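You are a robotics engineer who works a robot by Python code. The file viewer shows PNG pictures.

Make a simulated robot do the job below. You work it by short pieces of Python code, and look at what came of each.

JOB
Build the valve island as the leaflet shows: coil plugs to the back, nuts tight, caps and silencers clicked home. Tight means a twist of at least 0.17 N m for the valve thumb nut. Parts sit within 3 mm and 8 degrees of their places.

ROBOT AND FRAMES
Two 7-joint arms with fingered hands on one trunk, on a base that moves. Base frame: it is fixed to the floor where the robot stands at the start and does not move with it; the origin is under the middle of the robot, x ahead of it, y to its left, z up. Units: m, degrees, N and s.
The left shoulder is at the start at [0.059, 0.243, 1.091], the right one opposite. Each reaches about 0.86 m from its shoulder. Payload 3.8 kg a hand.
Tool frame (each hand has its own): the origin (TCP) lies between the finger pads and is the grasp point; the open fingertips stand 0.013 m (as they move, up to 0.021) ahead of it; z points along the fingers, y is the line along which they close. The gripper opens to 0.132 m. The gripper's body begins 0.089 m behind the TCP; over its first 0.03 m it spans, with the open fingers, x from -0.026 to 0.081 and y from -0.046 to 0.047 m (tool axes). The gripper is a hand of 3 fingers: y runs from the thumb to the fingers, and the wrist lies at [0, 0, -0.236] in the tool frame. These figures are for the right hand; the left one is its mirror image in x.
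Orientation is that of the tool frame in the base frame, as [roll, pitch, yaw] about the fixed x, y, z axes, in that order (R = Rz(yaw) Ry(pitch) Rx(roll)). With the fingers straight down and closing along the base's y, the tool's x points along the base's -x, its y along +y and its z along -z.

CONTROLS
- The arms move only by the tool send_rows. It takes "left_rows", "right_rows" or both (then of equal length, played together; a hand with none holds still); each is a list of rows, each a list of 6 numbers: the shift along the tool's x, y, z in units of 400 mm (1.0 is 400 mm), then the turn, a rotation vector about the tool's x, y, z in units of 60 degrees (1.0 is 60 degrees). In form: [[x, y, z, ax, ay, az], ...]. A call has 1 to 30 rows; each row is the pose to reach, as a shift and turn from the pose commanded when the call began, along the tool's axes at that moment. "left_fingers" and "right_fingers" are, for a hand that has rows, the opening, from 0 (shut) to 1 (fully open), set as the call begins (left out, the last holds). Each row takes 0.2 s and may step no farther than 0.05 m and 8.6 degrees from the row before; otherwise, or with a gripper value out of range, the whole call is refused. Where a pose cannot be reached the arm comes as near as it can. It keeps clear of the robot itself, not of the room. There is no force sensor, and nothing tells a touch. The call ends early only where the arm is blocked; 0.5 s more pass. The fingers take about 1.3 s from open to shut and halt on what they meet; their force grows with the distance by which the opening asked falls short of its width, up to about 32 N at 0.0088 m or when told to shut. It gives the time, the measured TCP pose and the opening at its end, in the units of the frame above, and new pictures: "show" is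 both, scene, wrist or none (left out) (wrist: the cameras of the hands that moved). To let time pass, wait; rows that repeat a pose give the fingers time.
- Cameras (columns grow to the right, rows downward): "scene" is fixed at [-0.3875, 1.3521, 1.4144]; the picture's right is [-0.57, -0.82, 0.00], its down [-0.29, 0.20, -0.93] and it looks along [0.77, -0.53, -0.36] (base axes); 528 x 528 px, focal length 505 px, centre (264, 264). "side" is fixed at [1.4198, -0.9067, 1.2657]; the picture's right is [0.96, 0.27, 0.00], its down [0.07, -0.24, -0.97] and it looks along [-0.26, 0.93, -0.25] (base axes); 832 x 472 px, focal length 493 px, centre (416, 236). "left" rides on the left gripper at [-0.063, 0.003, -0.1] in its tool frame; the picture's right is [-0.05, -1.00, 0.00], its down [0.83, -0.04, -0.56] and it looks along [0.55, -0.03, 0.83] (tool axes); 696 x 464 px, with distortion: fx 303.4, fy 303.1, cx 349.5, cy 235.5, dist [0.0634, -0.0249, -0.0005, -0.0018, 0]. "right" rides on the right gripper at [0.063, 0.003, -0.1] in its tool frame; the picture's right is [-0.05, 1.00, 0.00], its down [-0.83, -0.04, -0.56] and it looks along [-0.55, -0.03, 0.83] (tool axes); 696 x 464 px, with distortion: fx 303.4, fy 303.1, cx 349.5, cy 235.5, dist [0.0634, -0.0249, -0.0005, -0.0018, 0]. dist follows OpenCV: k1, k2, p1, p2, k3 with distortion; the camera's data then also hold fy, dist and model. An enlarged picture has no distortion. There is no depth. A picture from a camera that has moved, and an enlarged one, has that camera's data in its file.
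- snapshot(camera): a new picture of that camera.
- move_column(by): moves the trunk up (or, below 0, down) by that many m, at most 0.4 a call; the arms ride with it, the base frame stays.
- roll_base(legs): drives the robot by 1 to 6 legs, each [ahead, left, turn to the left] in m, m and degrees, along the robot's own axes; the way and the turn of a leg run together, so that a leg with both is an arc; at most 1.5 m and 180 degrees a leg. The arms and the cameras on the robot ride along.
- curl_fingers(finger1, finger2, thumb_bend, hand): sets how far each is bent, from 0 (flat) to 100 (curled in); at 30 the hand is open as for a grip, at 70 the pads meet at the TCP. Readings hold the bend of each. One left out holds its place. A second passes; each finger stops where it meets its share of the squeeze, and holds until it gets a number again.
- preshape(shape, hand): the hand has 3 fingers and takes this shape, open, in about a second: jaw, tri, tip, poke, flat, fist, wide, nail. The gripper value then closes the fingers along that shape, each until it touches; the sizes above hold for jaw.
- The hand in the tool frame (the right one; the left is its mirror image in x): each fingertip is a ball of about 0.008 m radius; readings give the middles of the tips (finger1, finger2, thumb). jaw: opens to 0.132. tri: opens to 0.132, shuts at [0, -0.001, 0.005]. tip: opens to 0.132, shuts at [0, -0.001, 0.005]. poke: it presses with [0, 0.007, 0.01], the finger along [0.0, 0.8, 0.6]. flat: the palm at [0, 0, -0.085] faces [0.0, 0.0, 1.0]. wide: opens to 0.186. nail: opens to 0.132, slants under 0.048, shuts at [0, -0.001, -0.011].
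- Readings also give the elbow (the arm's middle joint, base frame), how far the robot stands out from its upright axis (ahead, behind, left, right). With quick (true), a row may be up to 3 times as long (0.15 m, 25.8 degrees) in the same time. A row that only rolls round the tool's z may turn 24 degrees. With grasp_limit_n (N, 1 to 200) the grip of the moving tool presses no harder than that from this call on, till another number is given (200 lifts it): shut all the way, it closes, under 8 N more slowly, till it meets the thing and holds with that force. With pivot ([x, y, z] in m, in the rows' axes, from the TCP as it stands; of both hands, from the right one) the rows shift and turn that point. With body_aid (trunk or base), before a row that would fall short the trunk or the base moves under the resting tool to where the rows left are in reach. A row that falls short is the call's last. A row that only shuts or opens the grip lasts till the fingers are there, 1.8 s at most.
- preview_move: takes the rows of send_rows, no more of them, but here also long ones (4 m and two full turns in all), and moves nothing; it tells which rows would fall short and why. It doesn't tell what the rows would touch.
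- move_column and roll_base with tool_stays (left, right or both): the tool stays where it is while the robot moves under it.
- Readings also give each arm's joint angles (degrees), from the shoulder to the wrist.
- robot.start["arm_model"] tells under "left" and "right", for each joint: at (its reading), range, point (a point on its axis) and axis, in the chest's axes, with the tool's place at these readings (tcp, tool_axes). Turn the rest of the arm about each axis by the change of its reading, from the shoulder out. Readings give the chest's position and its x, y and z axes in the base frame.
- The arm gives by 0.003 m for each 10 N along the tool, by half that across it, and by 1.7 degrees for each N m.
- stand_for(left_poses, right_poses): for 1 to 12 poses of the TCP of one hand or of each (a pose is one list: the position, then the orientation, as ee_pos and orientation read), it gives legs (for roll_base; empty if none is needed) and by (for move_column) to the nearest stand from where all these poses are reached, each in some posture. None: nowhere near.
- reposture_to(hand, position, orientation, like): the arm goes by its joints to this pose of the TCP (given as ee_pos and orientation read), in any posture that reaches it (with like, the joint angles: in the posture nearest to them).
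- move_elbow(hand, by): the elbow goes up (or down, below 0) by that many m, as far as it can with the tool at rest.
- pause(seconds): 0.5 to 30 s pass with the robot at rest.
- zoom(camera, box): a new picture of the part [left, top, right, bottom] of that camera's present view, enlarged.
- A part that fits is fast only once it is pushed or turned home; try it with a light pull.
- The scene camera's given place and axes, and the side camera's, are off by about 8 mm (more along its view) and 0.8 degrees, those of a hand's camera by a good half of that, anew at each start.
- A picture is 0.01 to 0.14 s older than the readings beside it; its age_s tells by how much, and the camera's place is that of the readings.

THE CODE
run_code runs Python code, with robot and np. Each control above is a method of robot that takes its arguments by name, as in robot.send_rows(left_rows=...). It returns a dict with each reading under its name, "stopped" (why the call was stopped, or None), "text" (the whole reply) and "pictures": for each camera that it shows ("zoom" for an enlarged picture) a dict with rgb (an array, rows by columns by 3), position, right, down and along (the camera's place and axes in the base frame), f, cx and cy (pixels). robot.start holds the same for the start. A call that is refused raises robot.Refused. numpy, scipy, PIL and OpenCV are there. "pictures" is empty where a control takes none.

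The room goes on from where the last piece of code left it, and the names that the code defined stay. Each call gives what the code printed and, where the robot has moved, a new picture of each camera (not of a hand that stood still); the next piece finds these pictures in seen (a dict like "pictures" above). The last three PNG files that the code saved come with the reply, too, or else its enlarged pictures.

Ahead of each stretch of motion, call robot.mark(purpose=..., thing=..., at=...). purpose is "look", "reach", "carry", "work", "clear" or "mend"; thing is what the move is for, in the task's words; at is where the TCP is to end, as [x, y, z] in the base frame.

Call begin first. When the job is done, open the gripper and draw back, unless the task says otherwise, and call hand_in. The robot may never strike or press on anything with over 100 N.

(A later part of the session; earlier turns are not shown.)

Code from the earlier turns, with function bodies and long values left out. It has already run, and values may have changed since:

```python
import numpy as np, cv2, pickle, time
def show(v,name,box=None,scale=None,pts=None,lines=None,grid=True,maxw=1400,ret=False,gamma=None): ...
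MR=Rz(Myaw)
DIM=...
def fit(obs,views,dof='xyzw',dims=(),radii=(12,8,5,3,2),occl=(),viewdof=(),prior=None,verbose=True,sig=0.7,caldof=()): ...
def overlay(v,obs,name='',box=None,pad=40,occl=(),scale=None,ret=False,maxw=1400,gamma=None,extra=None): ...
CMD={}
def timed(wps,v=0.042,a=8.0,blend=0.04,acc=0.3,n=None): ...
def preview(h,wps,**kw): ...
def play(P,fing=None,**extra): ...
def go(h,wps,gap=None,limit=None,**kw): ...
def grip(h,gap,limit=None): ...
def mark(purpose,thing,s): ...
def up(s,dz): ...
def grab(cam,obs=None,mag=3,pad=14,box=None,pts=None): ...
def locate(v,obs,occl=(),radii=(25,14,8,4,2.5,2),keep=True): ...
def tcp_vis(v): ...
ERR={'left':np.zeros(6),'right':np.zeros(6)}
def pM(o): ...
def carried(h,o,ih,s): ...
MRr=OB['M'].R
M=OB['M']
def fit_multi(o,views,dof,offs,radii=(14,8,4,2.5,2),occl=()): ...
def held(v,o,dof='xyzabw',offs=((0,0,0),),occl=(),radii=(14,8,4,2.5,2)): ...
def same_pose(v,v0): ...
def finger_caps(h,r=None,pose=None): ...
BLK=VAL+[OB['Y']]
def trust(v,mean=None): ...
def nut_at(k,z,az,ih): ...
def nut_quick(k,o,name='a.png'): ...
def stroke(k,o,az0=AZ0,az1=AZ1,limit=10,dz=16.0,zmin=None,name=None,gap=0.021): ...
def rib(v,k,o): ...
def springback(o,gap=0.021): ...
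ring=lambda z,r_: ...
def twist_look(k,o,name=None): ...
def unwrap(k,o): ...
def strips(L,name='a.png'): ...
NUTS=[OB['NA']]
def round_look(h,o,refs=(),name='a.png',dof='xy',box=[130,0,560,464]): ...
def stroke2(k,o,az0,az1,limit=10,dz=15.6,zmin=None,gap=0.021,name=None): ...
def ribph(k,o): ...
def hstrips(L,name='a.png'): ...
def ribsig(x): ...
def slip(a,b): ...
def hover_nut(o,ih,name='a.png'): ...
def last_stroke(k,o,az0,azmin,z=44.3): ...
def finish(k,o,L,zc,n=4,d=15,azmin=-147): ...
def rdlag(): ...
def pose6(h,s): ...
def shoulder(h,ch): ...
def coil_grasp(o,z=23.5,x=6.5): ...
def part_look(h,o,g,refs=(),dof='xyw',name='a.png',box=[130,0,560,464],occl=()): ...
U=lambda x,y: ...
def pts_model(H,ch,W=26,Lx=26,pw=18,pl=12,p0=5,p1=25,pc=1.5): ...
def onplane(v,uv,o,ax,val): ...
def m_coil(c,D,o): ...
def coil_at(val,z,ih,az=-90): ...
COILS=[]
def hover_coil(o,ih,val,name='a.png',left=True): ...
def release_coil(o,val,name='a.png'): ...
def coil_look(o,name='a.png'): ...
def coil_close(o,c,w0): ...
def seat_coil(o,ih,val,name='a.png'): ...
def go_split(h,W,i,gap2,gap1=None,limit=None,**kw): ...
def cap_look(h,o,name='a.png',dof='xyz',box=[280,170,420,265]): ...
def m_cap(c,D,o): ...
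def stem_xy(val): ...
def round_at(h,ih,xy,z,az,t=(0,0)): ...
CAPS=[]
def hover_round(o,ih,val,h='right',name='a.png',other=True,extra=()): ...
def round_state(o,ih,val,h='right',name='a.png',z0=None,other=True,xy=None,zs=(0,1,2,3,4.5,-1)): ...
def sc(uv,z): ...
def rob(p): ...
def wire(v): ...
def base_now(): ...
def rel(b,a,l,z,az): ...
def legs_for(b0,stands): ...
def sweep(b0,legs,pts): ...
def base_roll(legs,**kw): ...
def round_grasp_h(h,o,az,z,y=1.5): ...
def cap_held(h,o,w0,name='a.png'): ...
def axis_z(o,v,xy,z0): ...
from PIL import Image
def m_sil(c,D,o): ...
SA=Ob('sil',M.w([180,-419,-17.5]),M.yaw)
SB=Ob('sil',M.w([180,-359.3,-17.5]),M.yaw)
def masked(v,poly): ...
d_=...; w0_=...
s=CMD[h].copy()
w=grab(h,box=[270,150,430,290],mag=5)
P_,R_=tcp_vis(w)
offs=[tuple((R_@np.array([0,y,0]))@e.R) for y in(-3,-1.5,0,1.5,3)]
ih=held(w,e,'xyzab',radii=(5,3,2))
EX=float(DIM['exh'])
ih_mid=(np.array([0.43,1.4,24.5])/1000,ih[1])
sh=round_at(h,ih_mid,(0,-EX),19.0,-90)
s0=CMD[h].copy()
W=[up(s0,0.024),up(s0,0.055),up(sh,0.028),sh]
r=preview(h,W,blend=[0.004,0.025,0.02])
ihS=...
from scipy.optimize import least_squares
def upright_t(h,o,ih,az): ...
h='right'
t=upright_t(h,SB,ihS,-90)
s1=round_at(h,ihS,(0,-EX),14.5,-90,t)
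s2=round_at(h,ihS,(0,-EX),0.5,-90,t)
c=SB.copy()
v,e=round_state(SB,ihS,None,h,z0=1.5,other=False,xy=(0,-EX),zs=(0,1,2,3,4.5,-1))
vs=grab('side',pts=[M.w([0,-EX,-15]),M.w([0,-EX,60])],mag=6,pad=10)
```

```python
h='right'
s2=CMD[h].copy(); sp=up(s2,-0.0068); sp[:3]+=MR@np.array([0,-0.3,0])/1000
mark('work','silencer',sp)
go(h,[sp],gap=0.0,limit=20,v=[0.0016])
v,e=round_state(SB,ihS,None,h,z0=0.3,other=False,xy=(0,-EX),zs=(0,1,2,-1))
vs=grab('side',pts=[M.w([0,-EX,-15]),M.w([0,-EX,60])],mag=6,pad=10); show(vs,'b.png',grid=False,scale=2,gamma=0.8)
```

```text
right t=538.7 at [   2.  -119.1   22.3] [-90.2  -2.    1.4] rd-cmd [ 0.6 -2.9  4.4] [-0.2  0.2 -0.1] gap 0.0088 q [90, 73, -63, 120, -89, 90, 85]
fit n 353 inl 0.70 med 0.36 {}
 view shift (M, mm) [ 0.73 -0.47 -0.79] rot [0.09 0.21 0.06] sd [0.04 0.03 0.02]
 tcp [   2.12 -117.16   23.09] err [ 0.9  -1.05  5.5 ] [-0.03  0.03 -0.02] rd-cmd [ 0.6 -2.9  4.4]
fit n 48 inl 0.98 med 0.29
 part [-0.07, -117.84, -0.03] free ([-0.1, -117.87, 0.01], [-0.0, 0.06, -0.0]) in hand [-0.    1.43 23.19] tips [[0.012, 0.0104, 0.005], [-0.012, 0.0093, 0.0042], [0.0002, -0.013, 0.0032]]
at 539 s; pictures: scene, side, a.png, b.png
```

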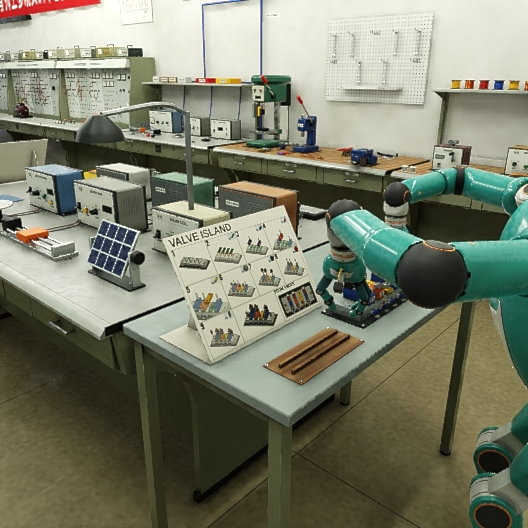

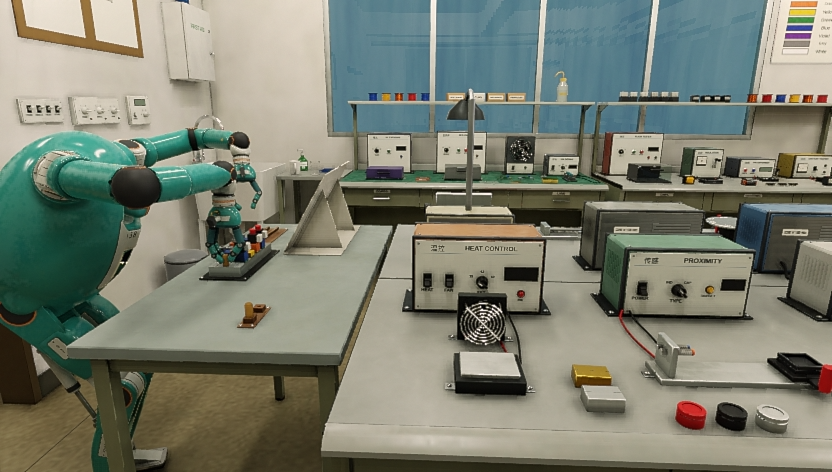

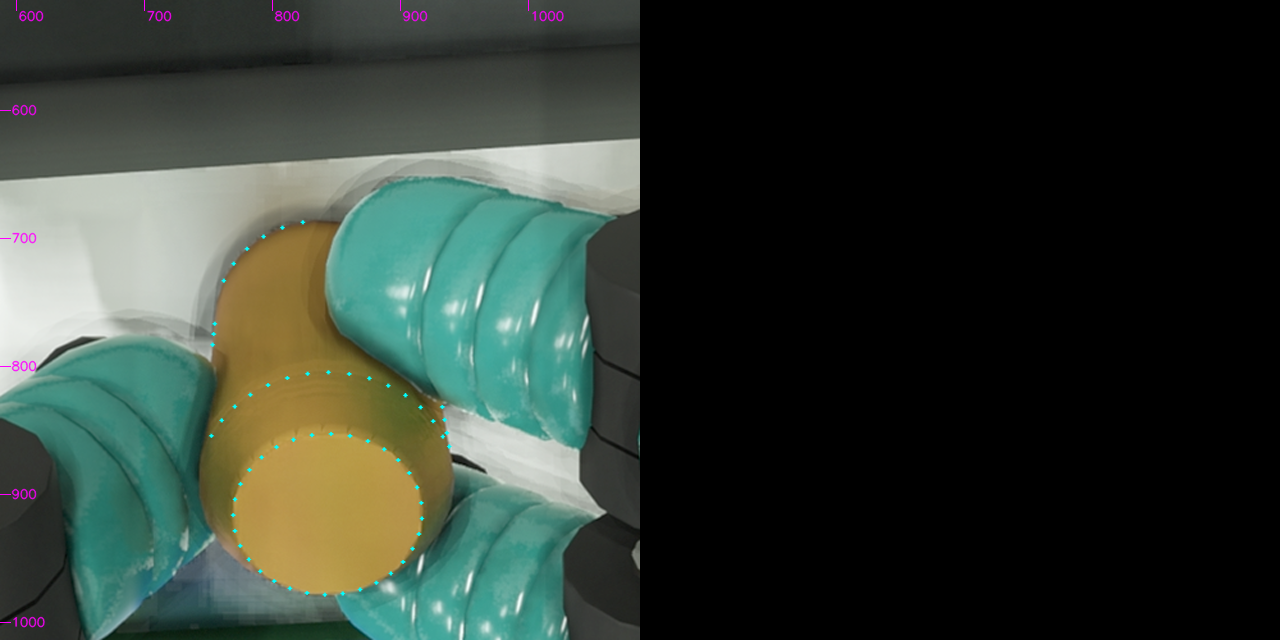

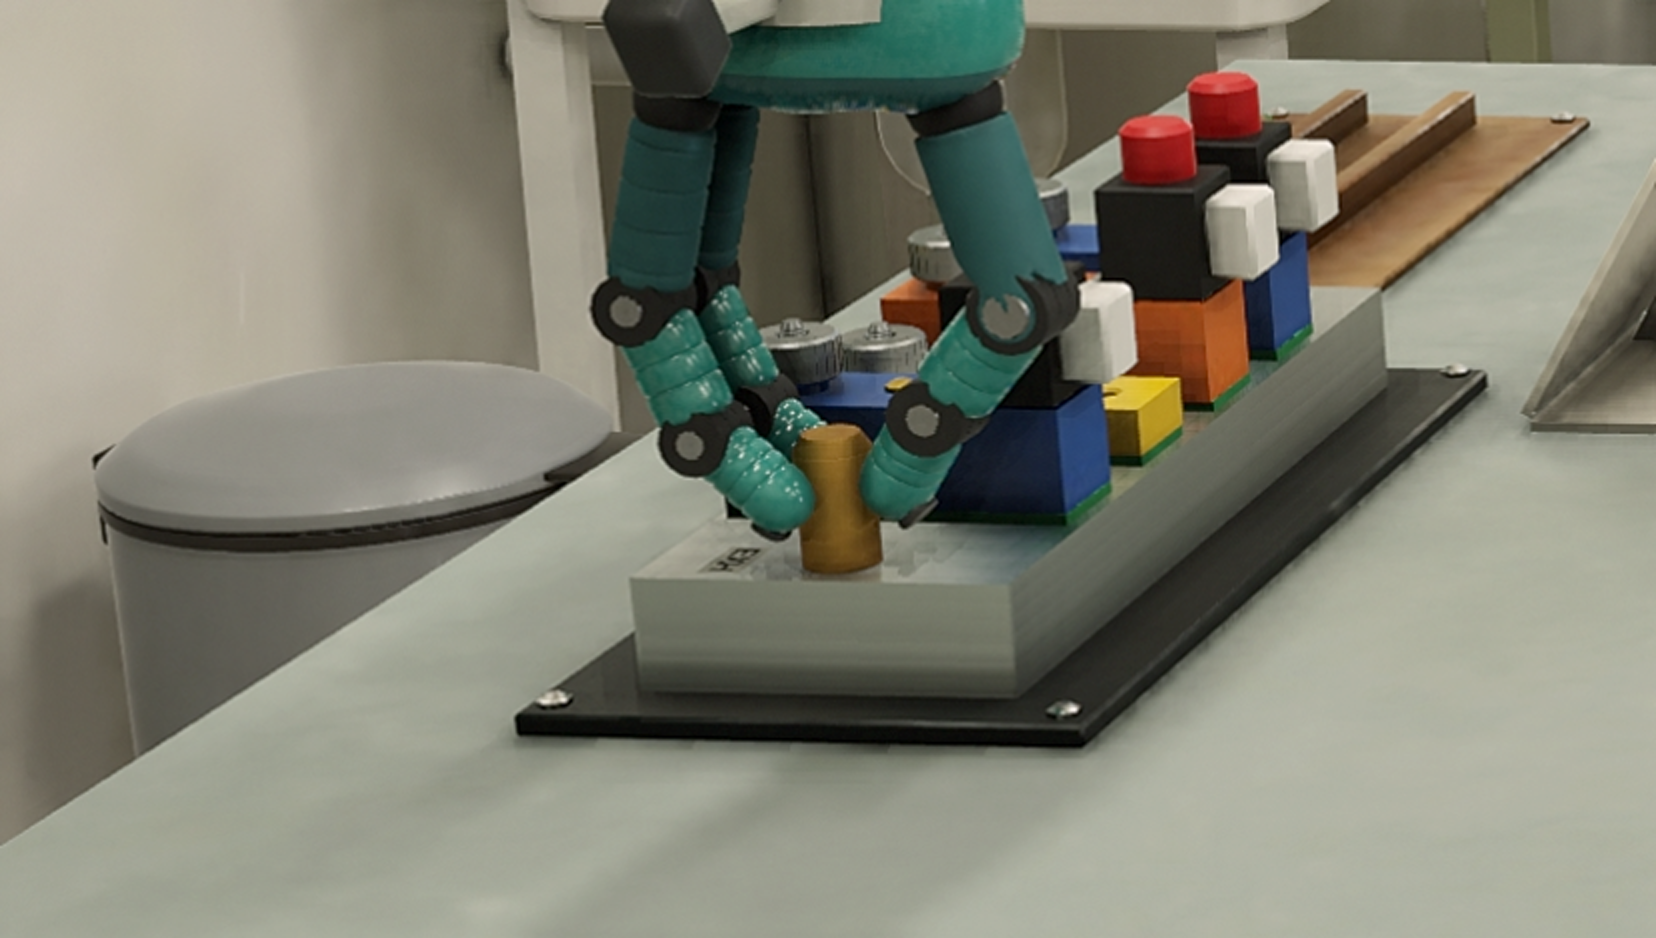

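```python
h='right'
sq=up(CMD[h],0.0086)
mark('work','silencer',sq)
go(h,[sq],gap=0.0,limit=10,v=[0.0025])
v,e=round_state(SB,ihS,None,h,z0=0.3,other=False,xy=(0,-EX),zs=(0,1,2,3,-1))
vs=grab('side',pts=[M.w([0,-EX,-15]),M.w([0,-EX,60])],mag=6,pad=10); show(vs,'b.png',grid=False,scale=2,gamma=0.8)
```

```text
right t=540.6 at [   2.2 -116.    24.5] [-90.2  -2.    1.5] rd-cmd [ 0.8  0.2 -2. ] [-0.2  0.1  0. ] gap 0.0071 q [91, 74, -62, 120, -89, 91, 85]
fit n 367 inl 0.74 med 0.32 {}
 view shift (M, mm) [ 0.27  0.21 -0.19] rot [0.05 0.18 0.06] sd [0.04 0.03 0.02]
 tcp [   2.   -117.23   25.07] err [ 0.78 -1.12 -1.12] [-0.07 -0.01  0.06] rd-cmd [ 0.8  0.2 -2. ]
fit n 53 inl 0.96 med 0.33
 part [-0.07, -117.95, 0.08] free ([-0.13, -117.97, 0.23], [0.13, 0.12, 0.0]) in hand [-0.03  1.21 25.06] tips [[0.012, 0.011, 0.0062], [-0.012, 0.0101, 0.0048], [0.0002, -0.0143, 0.0033]]
at 541 s; pictures: scene, side, a.png, b.png
```

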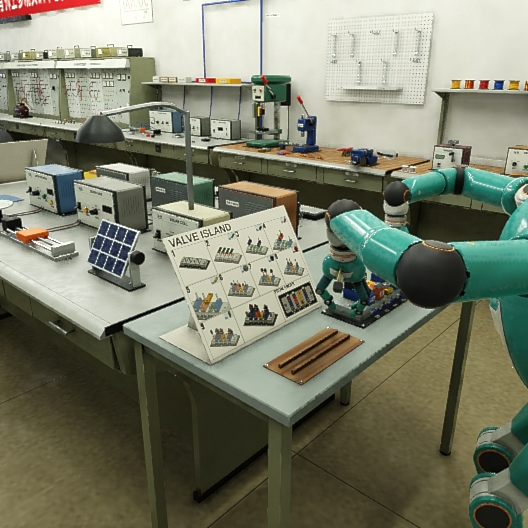

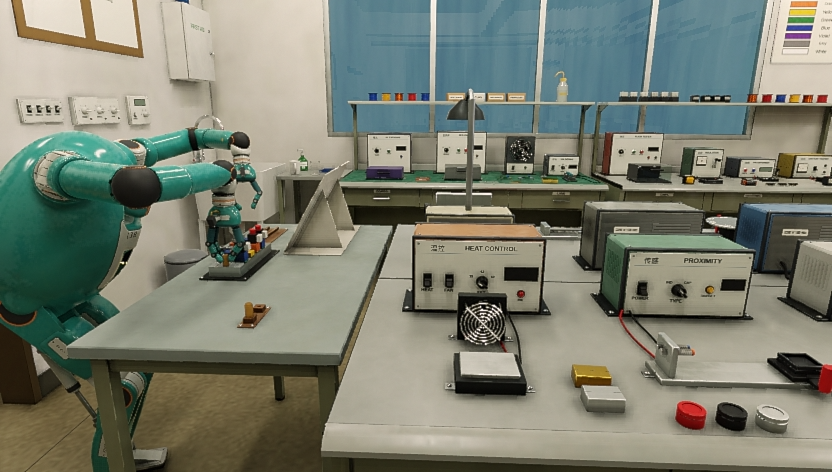

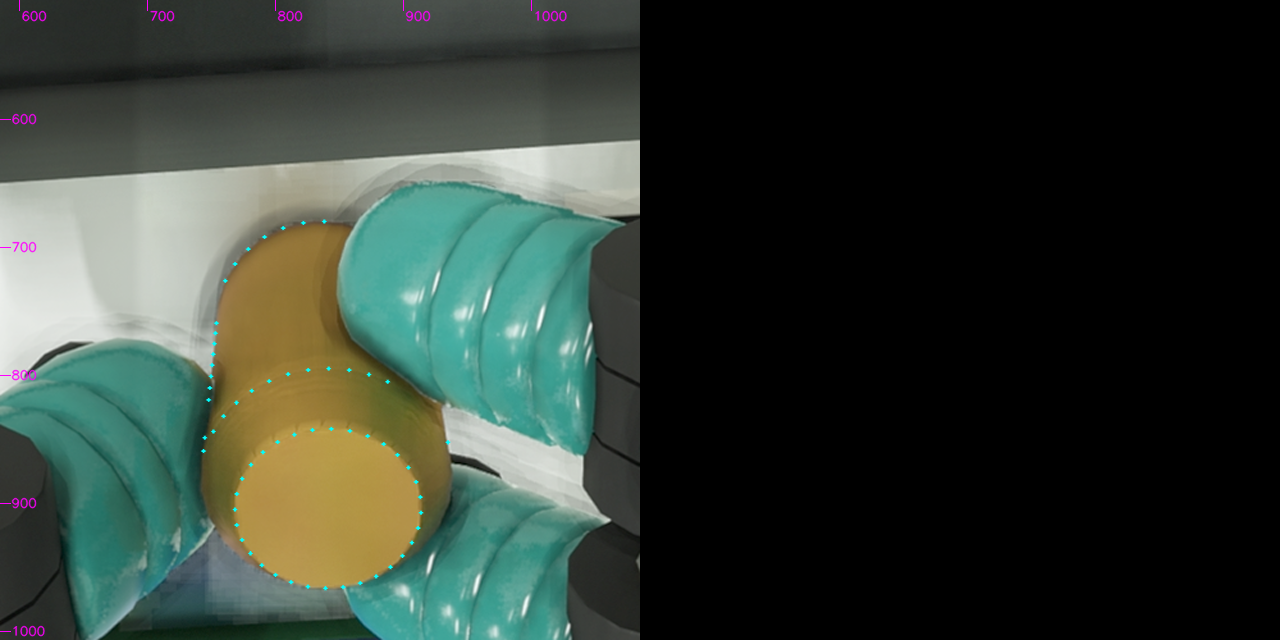

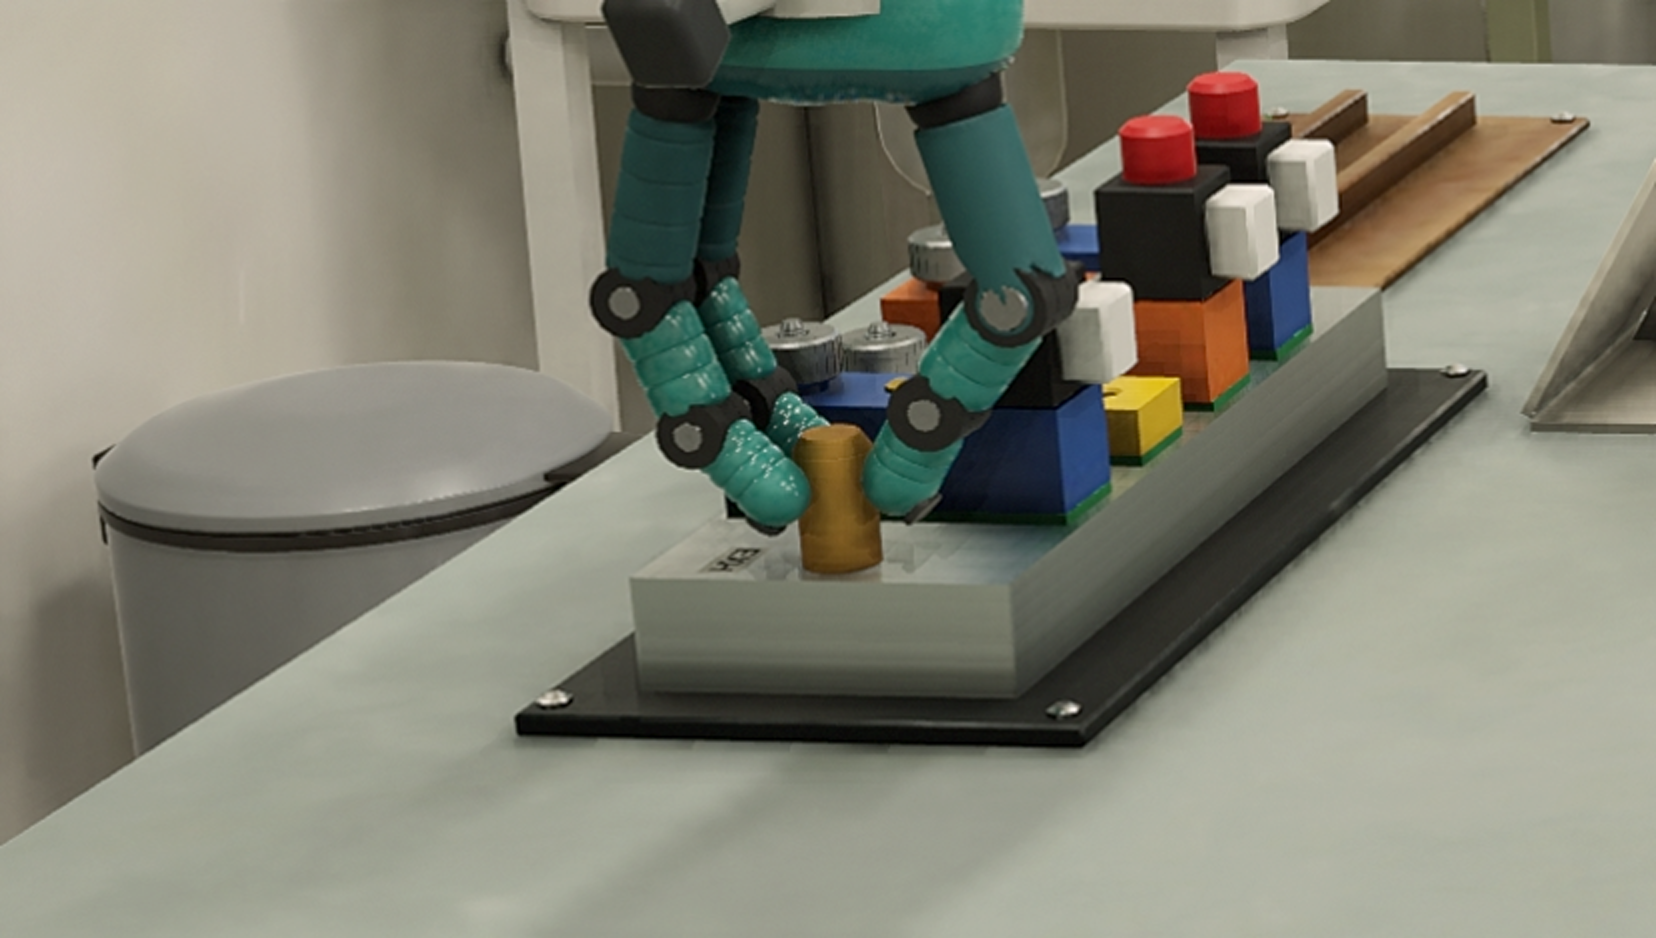

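```python
h='right'
SB.p=M.w([0,-EX,0]); SB.R=MRr.copy()
sg=np.r_[M.w([181.7,-418.4,5.4]),-89.75,0.15,0.09]
s0=CMD[h].copy(); a=up(s0,0.034); a[:3]+=MR@np.array([0,-2.0,0])/1000
W=[a,up(sg,0.05),sg]
r=preview(h,W,blend=[0.008,0.022]); print(r['text'][:100])
if 'every row' in r['text']:
    mark('clear','silencer',a); grip(h,0.031)
    mark('reach','silencer',sg)
    go(h,W,blend=[0.008,0.022],v=[0.02,0.045,0.016])
    w0_,c_,d_=cap_look(h,SA,box=[270,150,430,290])
```

```text
right 14 every row is in reach
right fingertips at the last pose, as now bent (base frame): [[0.782, -0.03, 0.835], [0.778, -0.006, 0.836], [0.804, -0.012, 0.837]]
every row is in reach
right fingertips at the last pose, as now bent (base frame): [[0.782, -0.03, 0
right t=541.7 at [   2.4 -116.9   26.1] [-90.2  -2.    1.5] rd-cmd [ 1.  -0.7 -0.4] [-0.2  0.1  0. ] gap 0.03 q [91, 74, -62, 120, -88, 91, 85]
right t=545.1 at [ 182.2 -419.7    4.9] [-89.8  -0.1   0.4] rd-cmd [ 0.  -1.4 -0.8] [-0.1 -0.2  0.3] gap 0.0301 q [78, 89, -61, 70, -82, 82, 16]
fit n 71 inl 0.65 med 0.59 {}
fit n 74 inl 0.97 med 0.36 {}
 z fixed [179.69, -420.04, -18.46] [ 0.43  1.61 25.06] free [179.56, -420.66, -17.52] [ 1.05  1.75 24.12] tips [[0.0127, 0.0245, 0.0059], [-0.0123, 0.0238, 0.0061], [0.0003, -0.0234, 0.0039]]
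at 545 s; pictures: scene, right, side, a.png
```

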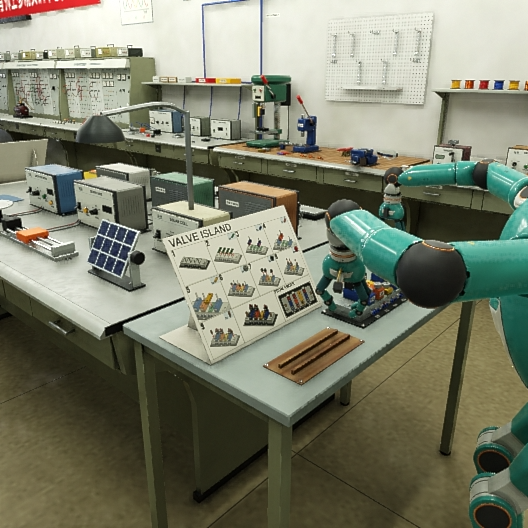

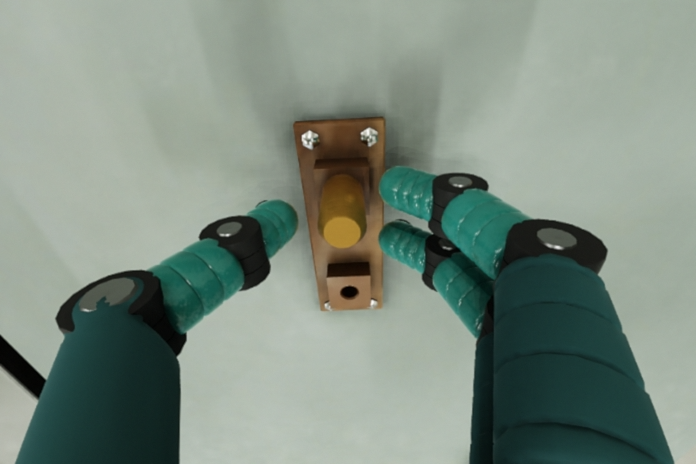

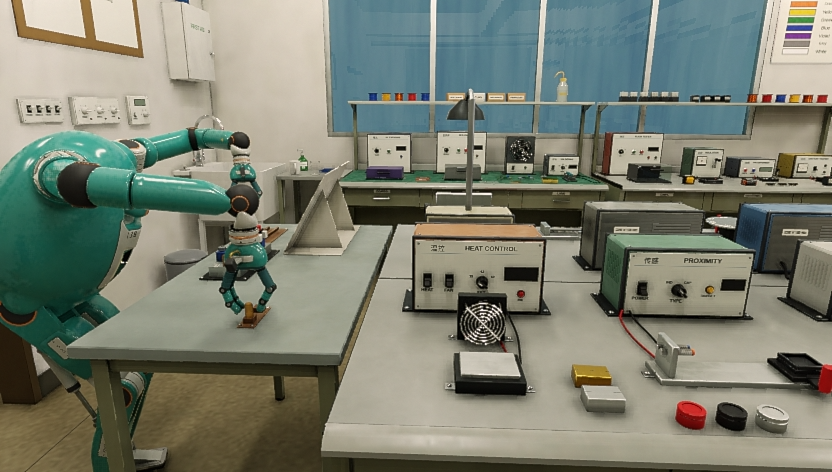

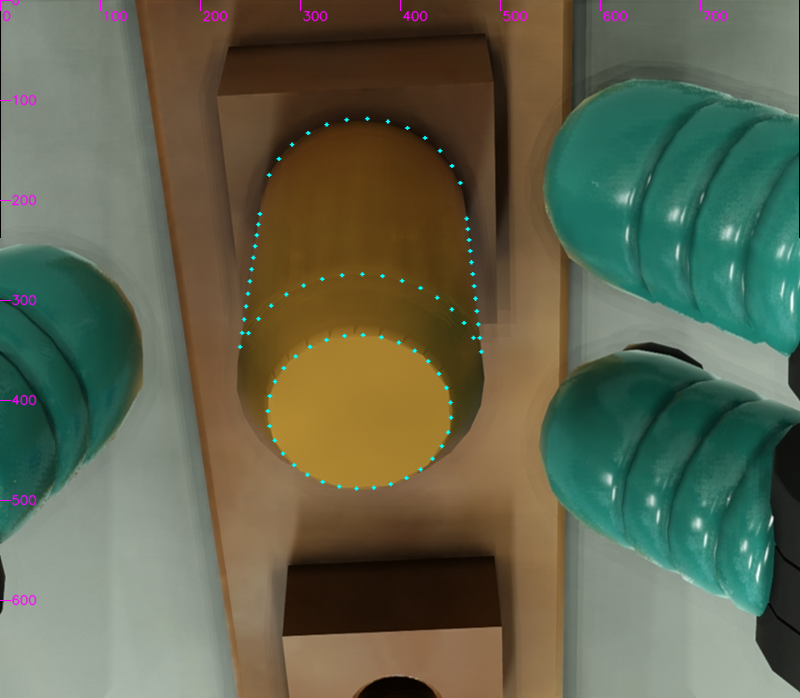

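```python
h='right'
mark('reach','silencer',CMD[h])
grip(h,0.0,limit=8)
SA.p=d_.p.copy()
w=grab(h,box=[270,150,430,290],mag=5); trust(w)
e=SA.copy(); P_,R_=tcp_vis(w)
offs=[tuple((R_@np.array([0,y,0]))@e.R) for y in(-3,-1.5,0,1.5,3)]
fit_multi(e,[w],'xy',offs,radii=(10,6,3,2)); ih=held(w,e,'xyzab',radii=(5,3,2)); print(pM(e),w.tips.tolist())
overlay(w,[e],'a.png',box=[0,0,9999,9999],scale=1,gamma=0.8)
ih_mid=(np.array([0.3,1.0,24.4])/1000,ih[1])
sh=round_at(h,ih_mid,(0,EX+0.5),18.0,-90); s0=CMD[h].copy()
top=sh.copy(); top[2]=M.w([0,0,130])[2]
mid=np.r_[M.w([135,-280,118]),s0[3:]]
W=[up(s0,0.024),up(s0,0.06),mid,top,sh]
r=preview(h,W,blend=[0.004,0.03,0.08,0.028]); print(r['text'][:100])
PP=timed([s0]+W,blend=[0.004,0.03,0.08,0.028],v=[0.010,0.025,0.045,0.045,0.018]) if False else None
```

```text
right t=546.4 at [ 182.3 -420.     4.9] [-90.   -0.1   0.3] rd-cmd [ 0.2 -1.7 -0.8] [-0.3 -0.2  0.2] gap 0.0091 q [78, 89, -61, 70, -82, 82, 16]
fit n 62 inl 0.69 med 0.63
fit n 63 inl 0.87 med 0.41
 part ([179.46, -420.99, -16.93], [-0.15, -0.03, 0.0]) in hand [ 1.22  1.96 23.52] [179.92   0.31 -89.99]
 tips in part [[-13.4, -9.9, 18.5], [-9.0, 13.6, 18.4], [14.6, 2.1, 20.0]]
([179.46, -420.99, -16.93], [-0.15, -0.03, 0.0]) [[0.0111, 0.0155, 0.0051], [-0.0124, 0.0111, 0.0052], [-0.0009, -0.0125, 0.0034]]
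right 21 every row is in reach
right fingertips at the last pose, as now bent (base frame): [[0.483, 0.454, 0.871], [0.481, 0.479, 0.871], [0.507, 0.472, 0.872]]
every row is in reach
right fingertips at the last pose, as now bent (base frame): [[0.483, 0.454, 0
at 546 s; pictures: scene, right, side, a.png
```

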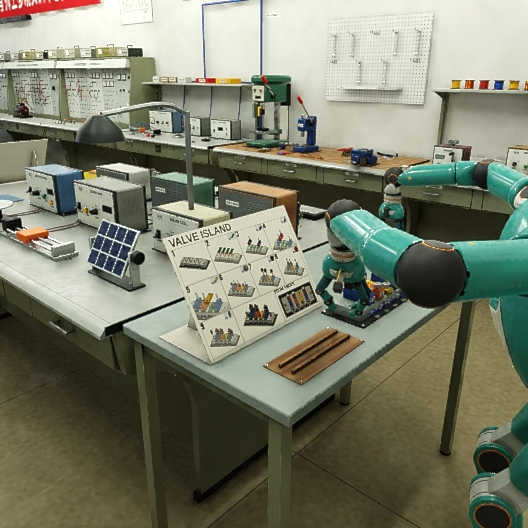

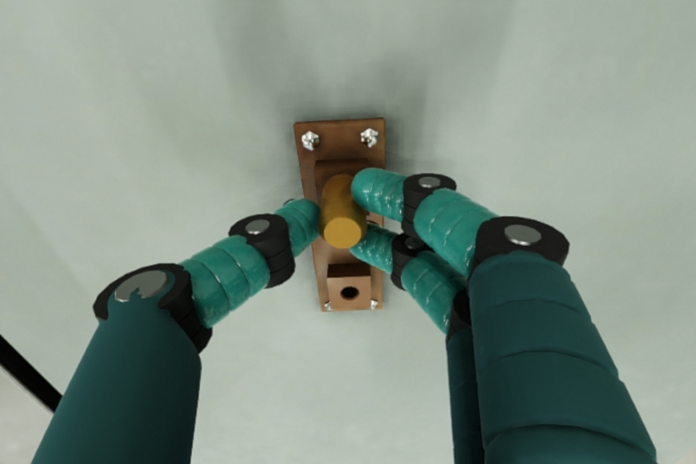

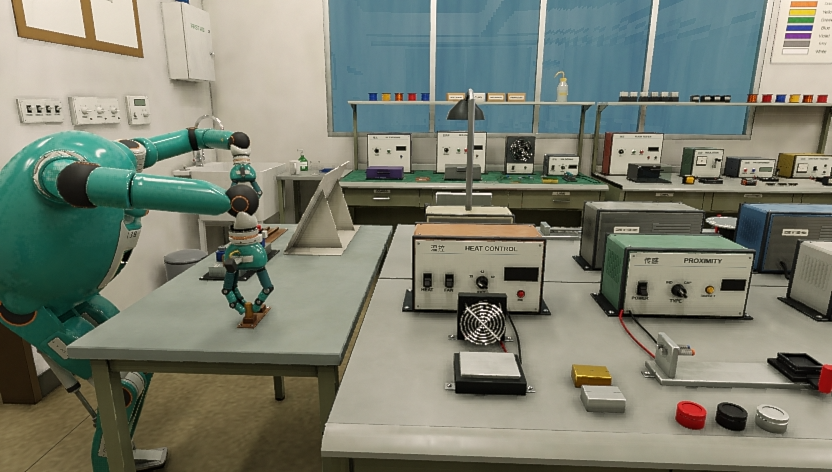

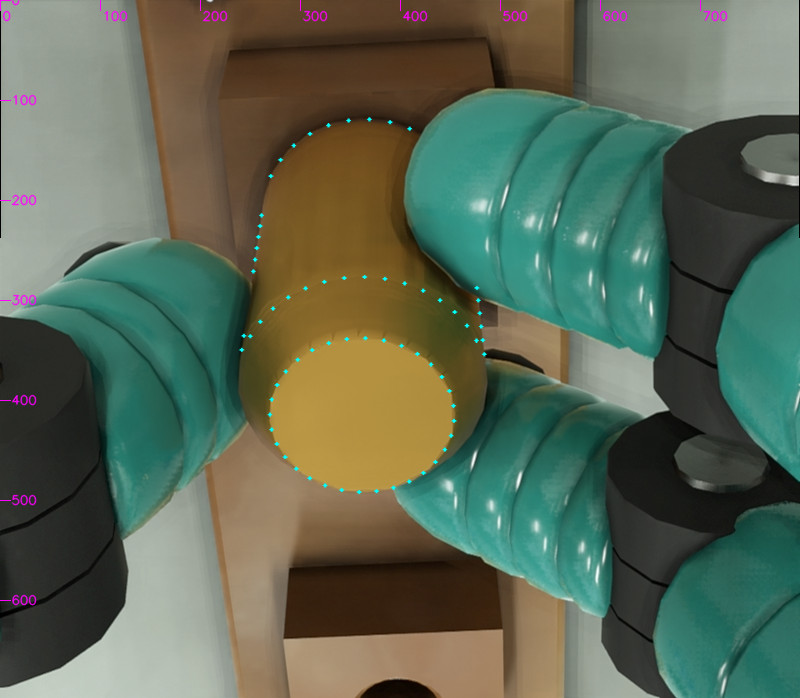

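```python
h='right'
SA.p,SA.R=e.p.copy(),e.R.copy()
ih_mid=(np.array([0.8,1.7,24.0])/1000,ih[1])
sh=round_at(h,ih_mid,(0,EX),18.5,-90); s0=CMD[h].copy()
top=sh.copy(); top[2]=M.w([0,0,130])[2]; top[:3]+=MR@np.array([0,2.0,0])/1000
mid=np.r_[M.w([135,-280,120]),s0[3:]]
W=[up(s0,0.024),up(s0,0.06),mid,top,sh]
kw=dict(blend=[0.004,0.03,0.08,0.028],v=[0.010,0.025,0.045,0.045,0.018])
mark('carry','silencer',sh)
go(h,W,**kw)
v,ihS=hover_round(SA,ih_mid,None,h,other=True,extra=[SB])
```

```text
right t=551.6 at [  3.7 119.9  40.6] [-90.    0.1   0. ] rd-cmd [ 2.3 -0.1 -1.6] [ 0.1 -0.1 -0.1] gap 0.0101 q [107, 34, -68, 89, -93, 94, 94]
fit n 322 inl 0.78 med 0.57 {}
 view shift (M, mm) [-0.06 -0.52 -1.28] rot [ 0.11 -0.08  0.18] sd [0.03 0.03 0.02]
 tcp(vis) [  3.22 119.29  42.03] [-89.8    0.11  -0.14] err [ 1.78 -0.67 -0.17] [ 0.29 -0.11 -0.24]
fit n 59 inl 0.92 med 0.33 {}
 own cam ([1.83, 118.9, 18.47], [1.62, -2.25, 0.08])
fit n 648 inl 0.87 med 0.43 {}
 view shift (M, mm) [-0.89  0.29 -0.12] rot [-0.09 -0.18 -0.03] sd [0.12 0.07 0.13]
fit n 101 inl 0.94 med 0.30 {}
 both ([1.73, 118.58, 18.79], [1.39, -2.11, 0.09])
 in hand [ 0.84  1.7  22.9 ] tips [[0.012, 0.0133, 0.0049], [-0.0119, 0.01, 0.0044], [0.0002, -0.013, 0.0035]]
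at 552 s; pictures: scene, right, side, a.png
```

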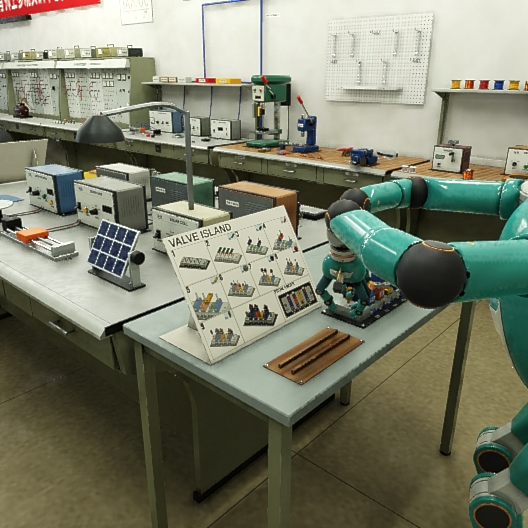

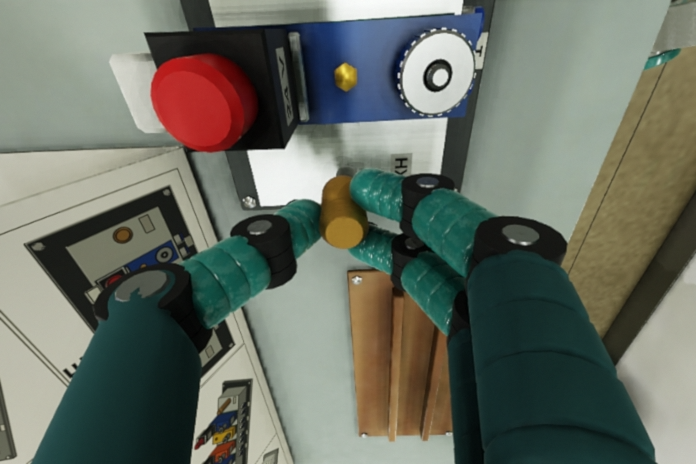

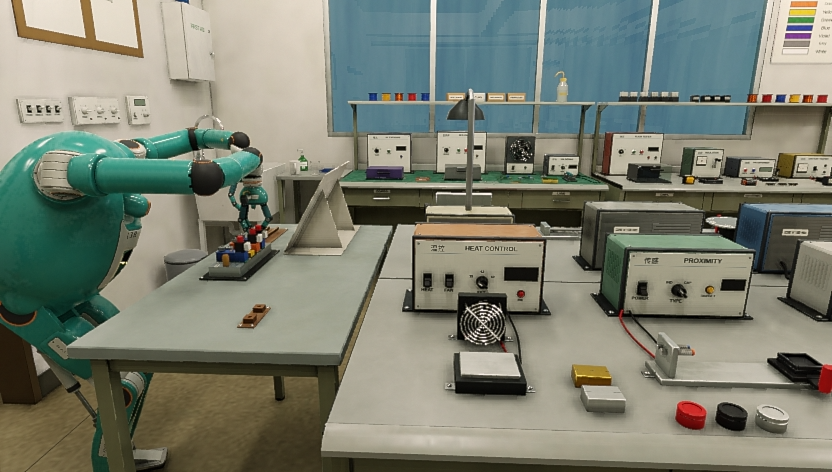

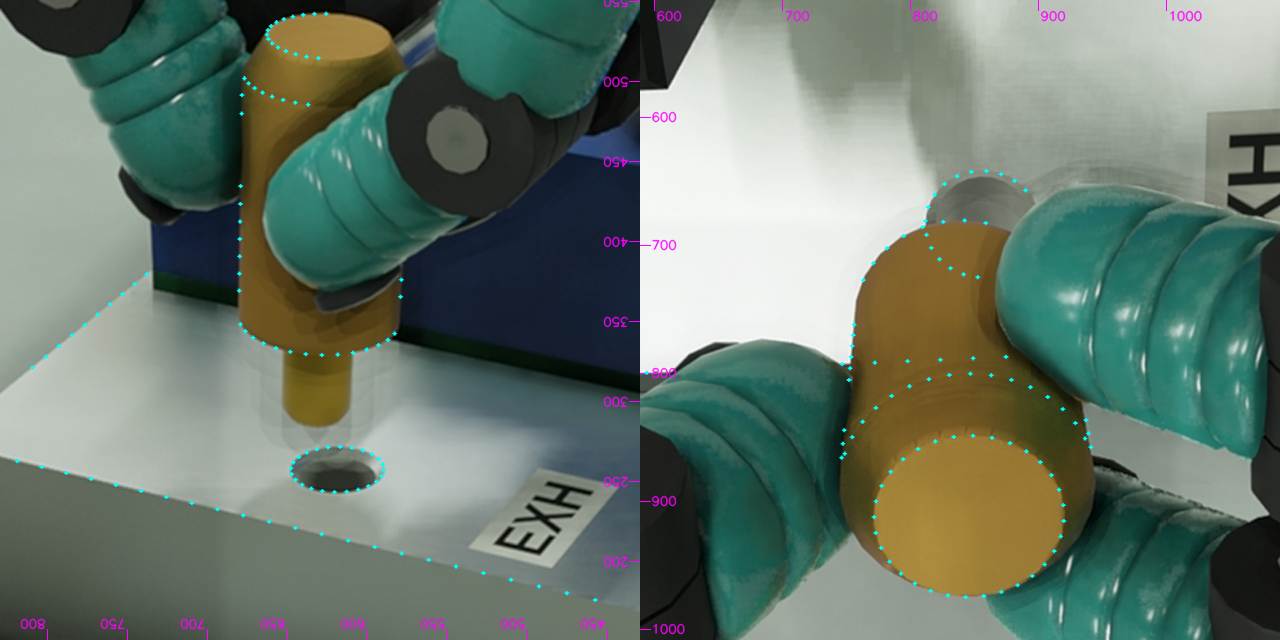

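```python
h='right'
t=upright_t(h,SA,ihS,-90); print(t)
s1=round_at(h,ihS,(0,EX),14.5,-90,t); s2=round_at(h,ihS,(0,EX),0.5,-90,t)
c=SA.copy(); carried(h,c,ihS,s2+ERR[h]); print(pM(c), np.round(M.l(s2[:3]),1))
mark('carry','silencer',s2)
go(h,[s1,s2],blend=[0.001],v=[0.0022,0.004])
v,e=round_state(SA,ihS,None,h,z0=1.5,other=True,xy=(0,EX),zs=(0,1,2,3,4.5,-1))
```

```text
[-1.7176  1.6092]
([-0.0, 117.91, 0.5], [-0.0, -0.0, -0.09]) [  0.7 119.9  23.5]
right t=553.6 at [  2.  118.4  22.3] [-90.3  -1.7   1.7] rd-cmd [ 1.4 -1.4 -1.5] [-0.  -0.1 -0.2] gap 0.0098 q [106, 33, -69, 86, -93, 94, 92]
fit n 250 inl 0.76 med 0.62 {}
 view shift (M, mm) [-0.73 -0.08  0.04] rot [-0.02 -0.08  0.22] sd [0.03 0.03 0.02]
 tcp [  1.67 119.24  23.95] err [ 0.97 -0.7   0.48] [ 0.14 -0.1  -0.31] rd-cmd [ 1.4 -1.4 -1.5]
fit n 94 inl 0.73 med 0.62
 part [-0.62, 118.08, 1.15] free ([-0.42, 117.96, 1.12], [-0.15, -0.54, 0.0]) in hand [ 0.64  1.53 22.89] tips [[0.012, 0.0133, 0.0049], [-0.0119, 0.01, 0.0044], [-0.0002, -0.0125, 0.0043]]
at 554 s; pictures: scene, right, side, a.png
```

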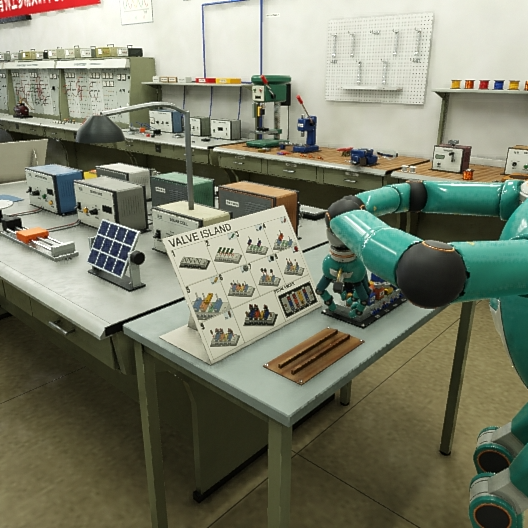

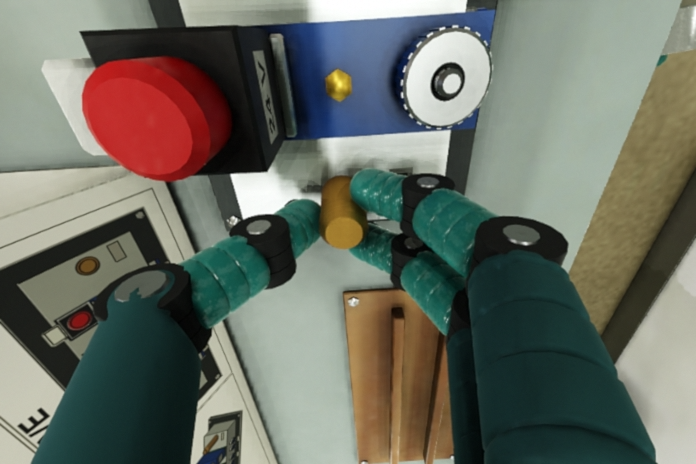

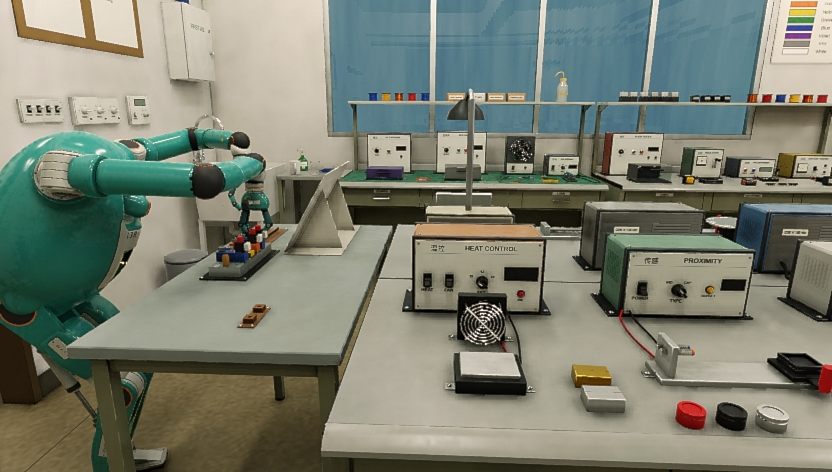

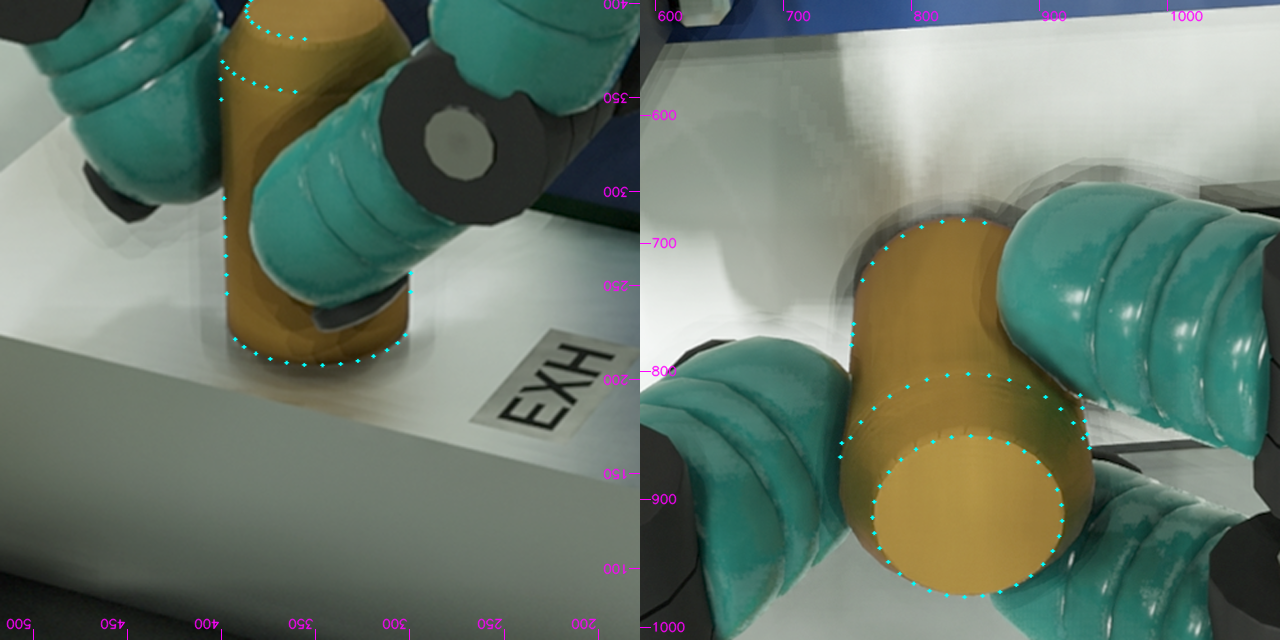

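```python
h='right'
s2=CMD[h].copy(); sp=up(s2,-0.0068); sp[:3]+=MR@np.array([0.5,0,0])/1000
mark('work','silencer',sp)
go(h,[sp],gap=0.0,limit=20,v=[0.0016])
v,e=round_state(SA,ihS,None,h,z0=0.3,other=True,xy=(0,EX),zs=(0,1,2,-1))
```

```text
right t=555.4 at [  1.4 120.1  21.5] [-90.2  -1.5   1.7] rd-cmd [0.4 0.3 4.5] [ 0.1  0.1 -0.1] gap 0.0097 q [105, 33, -69, 86, -93, 94, 92]
fit n 241 inl 0.77 med 0.62 {}
 view shift (M, mm) [-0.2  -0.46 -0.09] rot [-0.14  0.03  0.04] sd [0.02 0.03 0.02]
 tcp [  2.87 119.18  21.52] err [ 1.67 -0.76  4.85] [ 0.11 -0.   -0.28] rd-cmd [0.4 0.3 4.5]
fit n 79 inl 0.86 med 0.49
 part [-0.19, 117.86, 0.1] free ([-0.25, 117.86, 0.13], [0.05, 0.12, 0.0]) in hand [ 0.87  2.35 21.53] tips [[0.012, 0.0118, 0.004], [-0.0116, 0.0086, 0.0046], [-0.0005, -0.0113, 0.0038]]
at 555 s; pictures: scene, side, a.png
```

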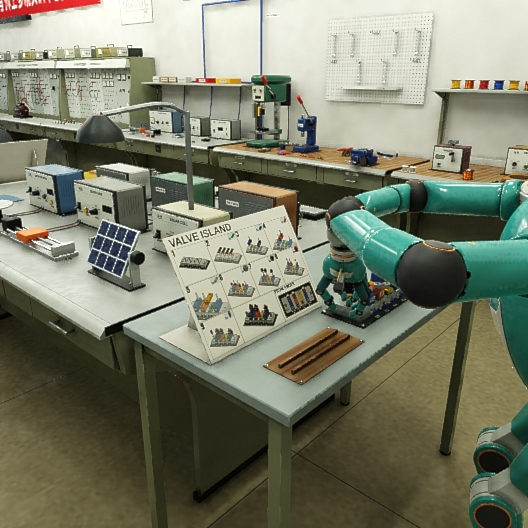

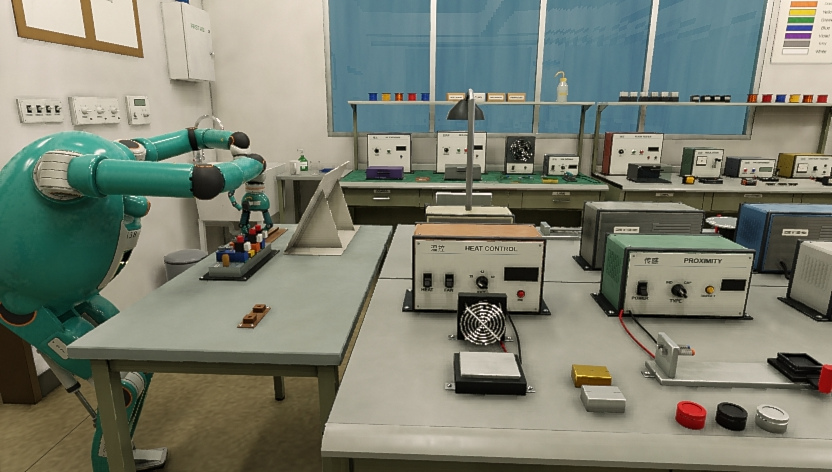

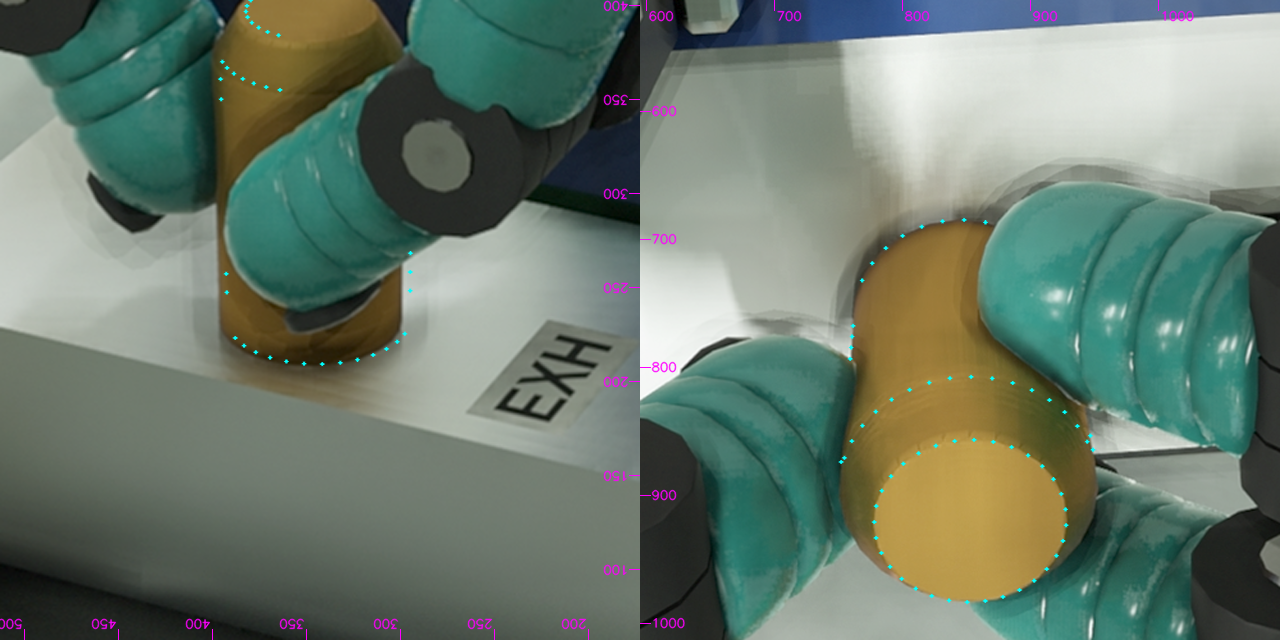

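```python
h='right'
sq=up(CMD[h],0.0090)
mark('work','silencer',sq)
go(h,[sq],gap=0.0,limit=10,v=[0.0025])
v,e=round_state(SA,ihS,None,h,z0=0.3,other=False,xy=(0,EX),zs=(0,1,2,3,-1))
refs=BLK+NUTS+COILS+CAPS
vl=grab('left',[M,SA],mag=6,pad=10); vl.caps=finger_caps('left')+finger_caps(h,pose=tcp_vis(v)); locate(vl,[M]+refs,occl=[SA],radii=(14,8,5,3,2),keep=False)
c=SA.copy(); fit([c],[v,vl],'xyzab',radii=(5,3,2),occl=refs); print('both',pM(c))
im=overlay(vl,[c],ret=True,box=np.r_[vl.proj(c.p)-200,vl.proj(c.p)+200],maxw=800,occl=refs,gamma=0.8)[::-1,::-1]; Image.fromarray(np.ascontiguousarray(im)).save('b.png')
```

```text
right t=556.9 at [  3.3 118.9  22. ] [-90.3  -1.7   1.6] rd-cmd [ 2.3 -0.9 -4. ] [-0.  -0.1 -0.3] gap 0.0094 q [106, 33, -69, 86, -93, 94, 92]
fit n 252 inl 0.75 med 0.56 {}
 view shift (M, mm) [-0.5  -0.24 -0.9 ] rot [ 0.02 -0.09  0.14] sd [0.02 0.03 0.02]
 tcp [  2.64 119.21  22.93] err [ 1.45 -0.73 -2.74] [ 0.19 -0.08 -0.28] rd-cmd [ 2.3 -0.9 -4. ]
fit n 55 inl 0.85 med 0.34
 part [-0.21, 118.09, -0.16] free ([-0.24, 118.08, 0.03], [0.24, 0.07, 0.0]) in hand [ 0.6   2.08 23.2 ] tips [[0.0118, 0.0126, 0.005], [-0.0127, 0.0099, 0.0052], [0.0002, -0.0128, 0.0022]]
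fit n 589 inl 0.86 med 0.46 {}
 view shift (M, mm) [-1.09  0.17 -0.02] rot [-0.07 -0.18  0.  ] sd [0.13 0.08 0.13]
fit n 106 inl 0.85 med 0.39 {}
both ([-0.16, 118.07, 0.09], [0.25, -0.06, -0.0])
at 557 s; pictures: scene, side, a.png, b.png
```

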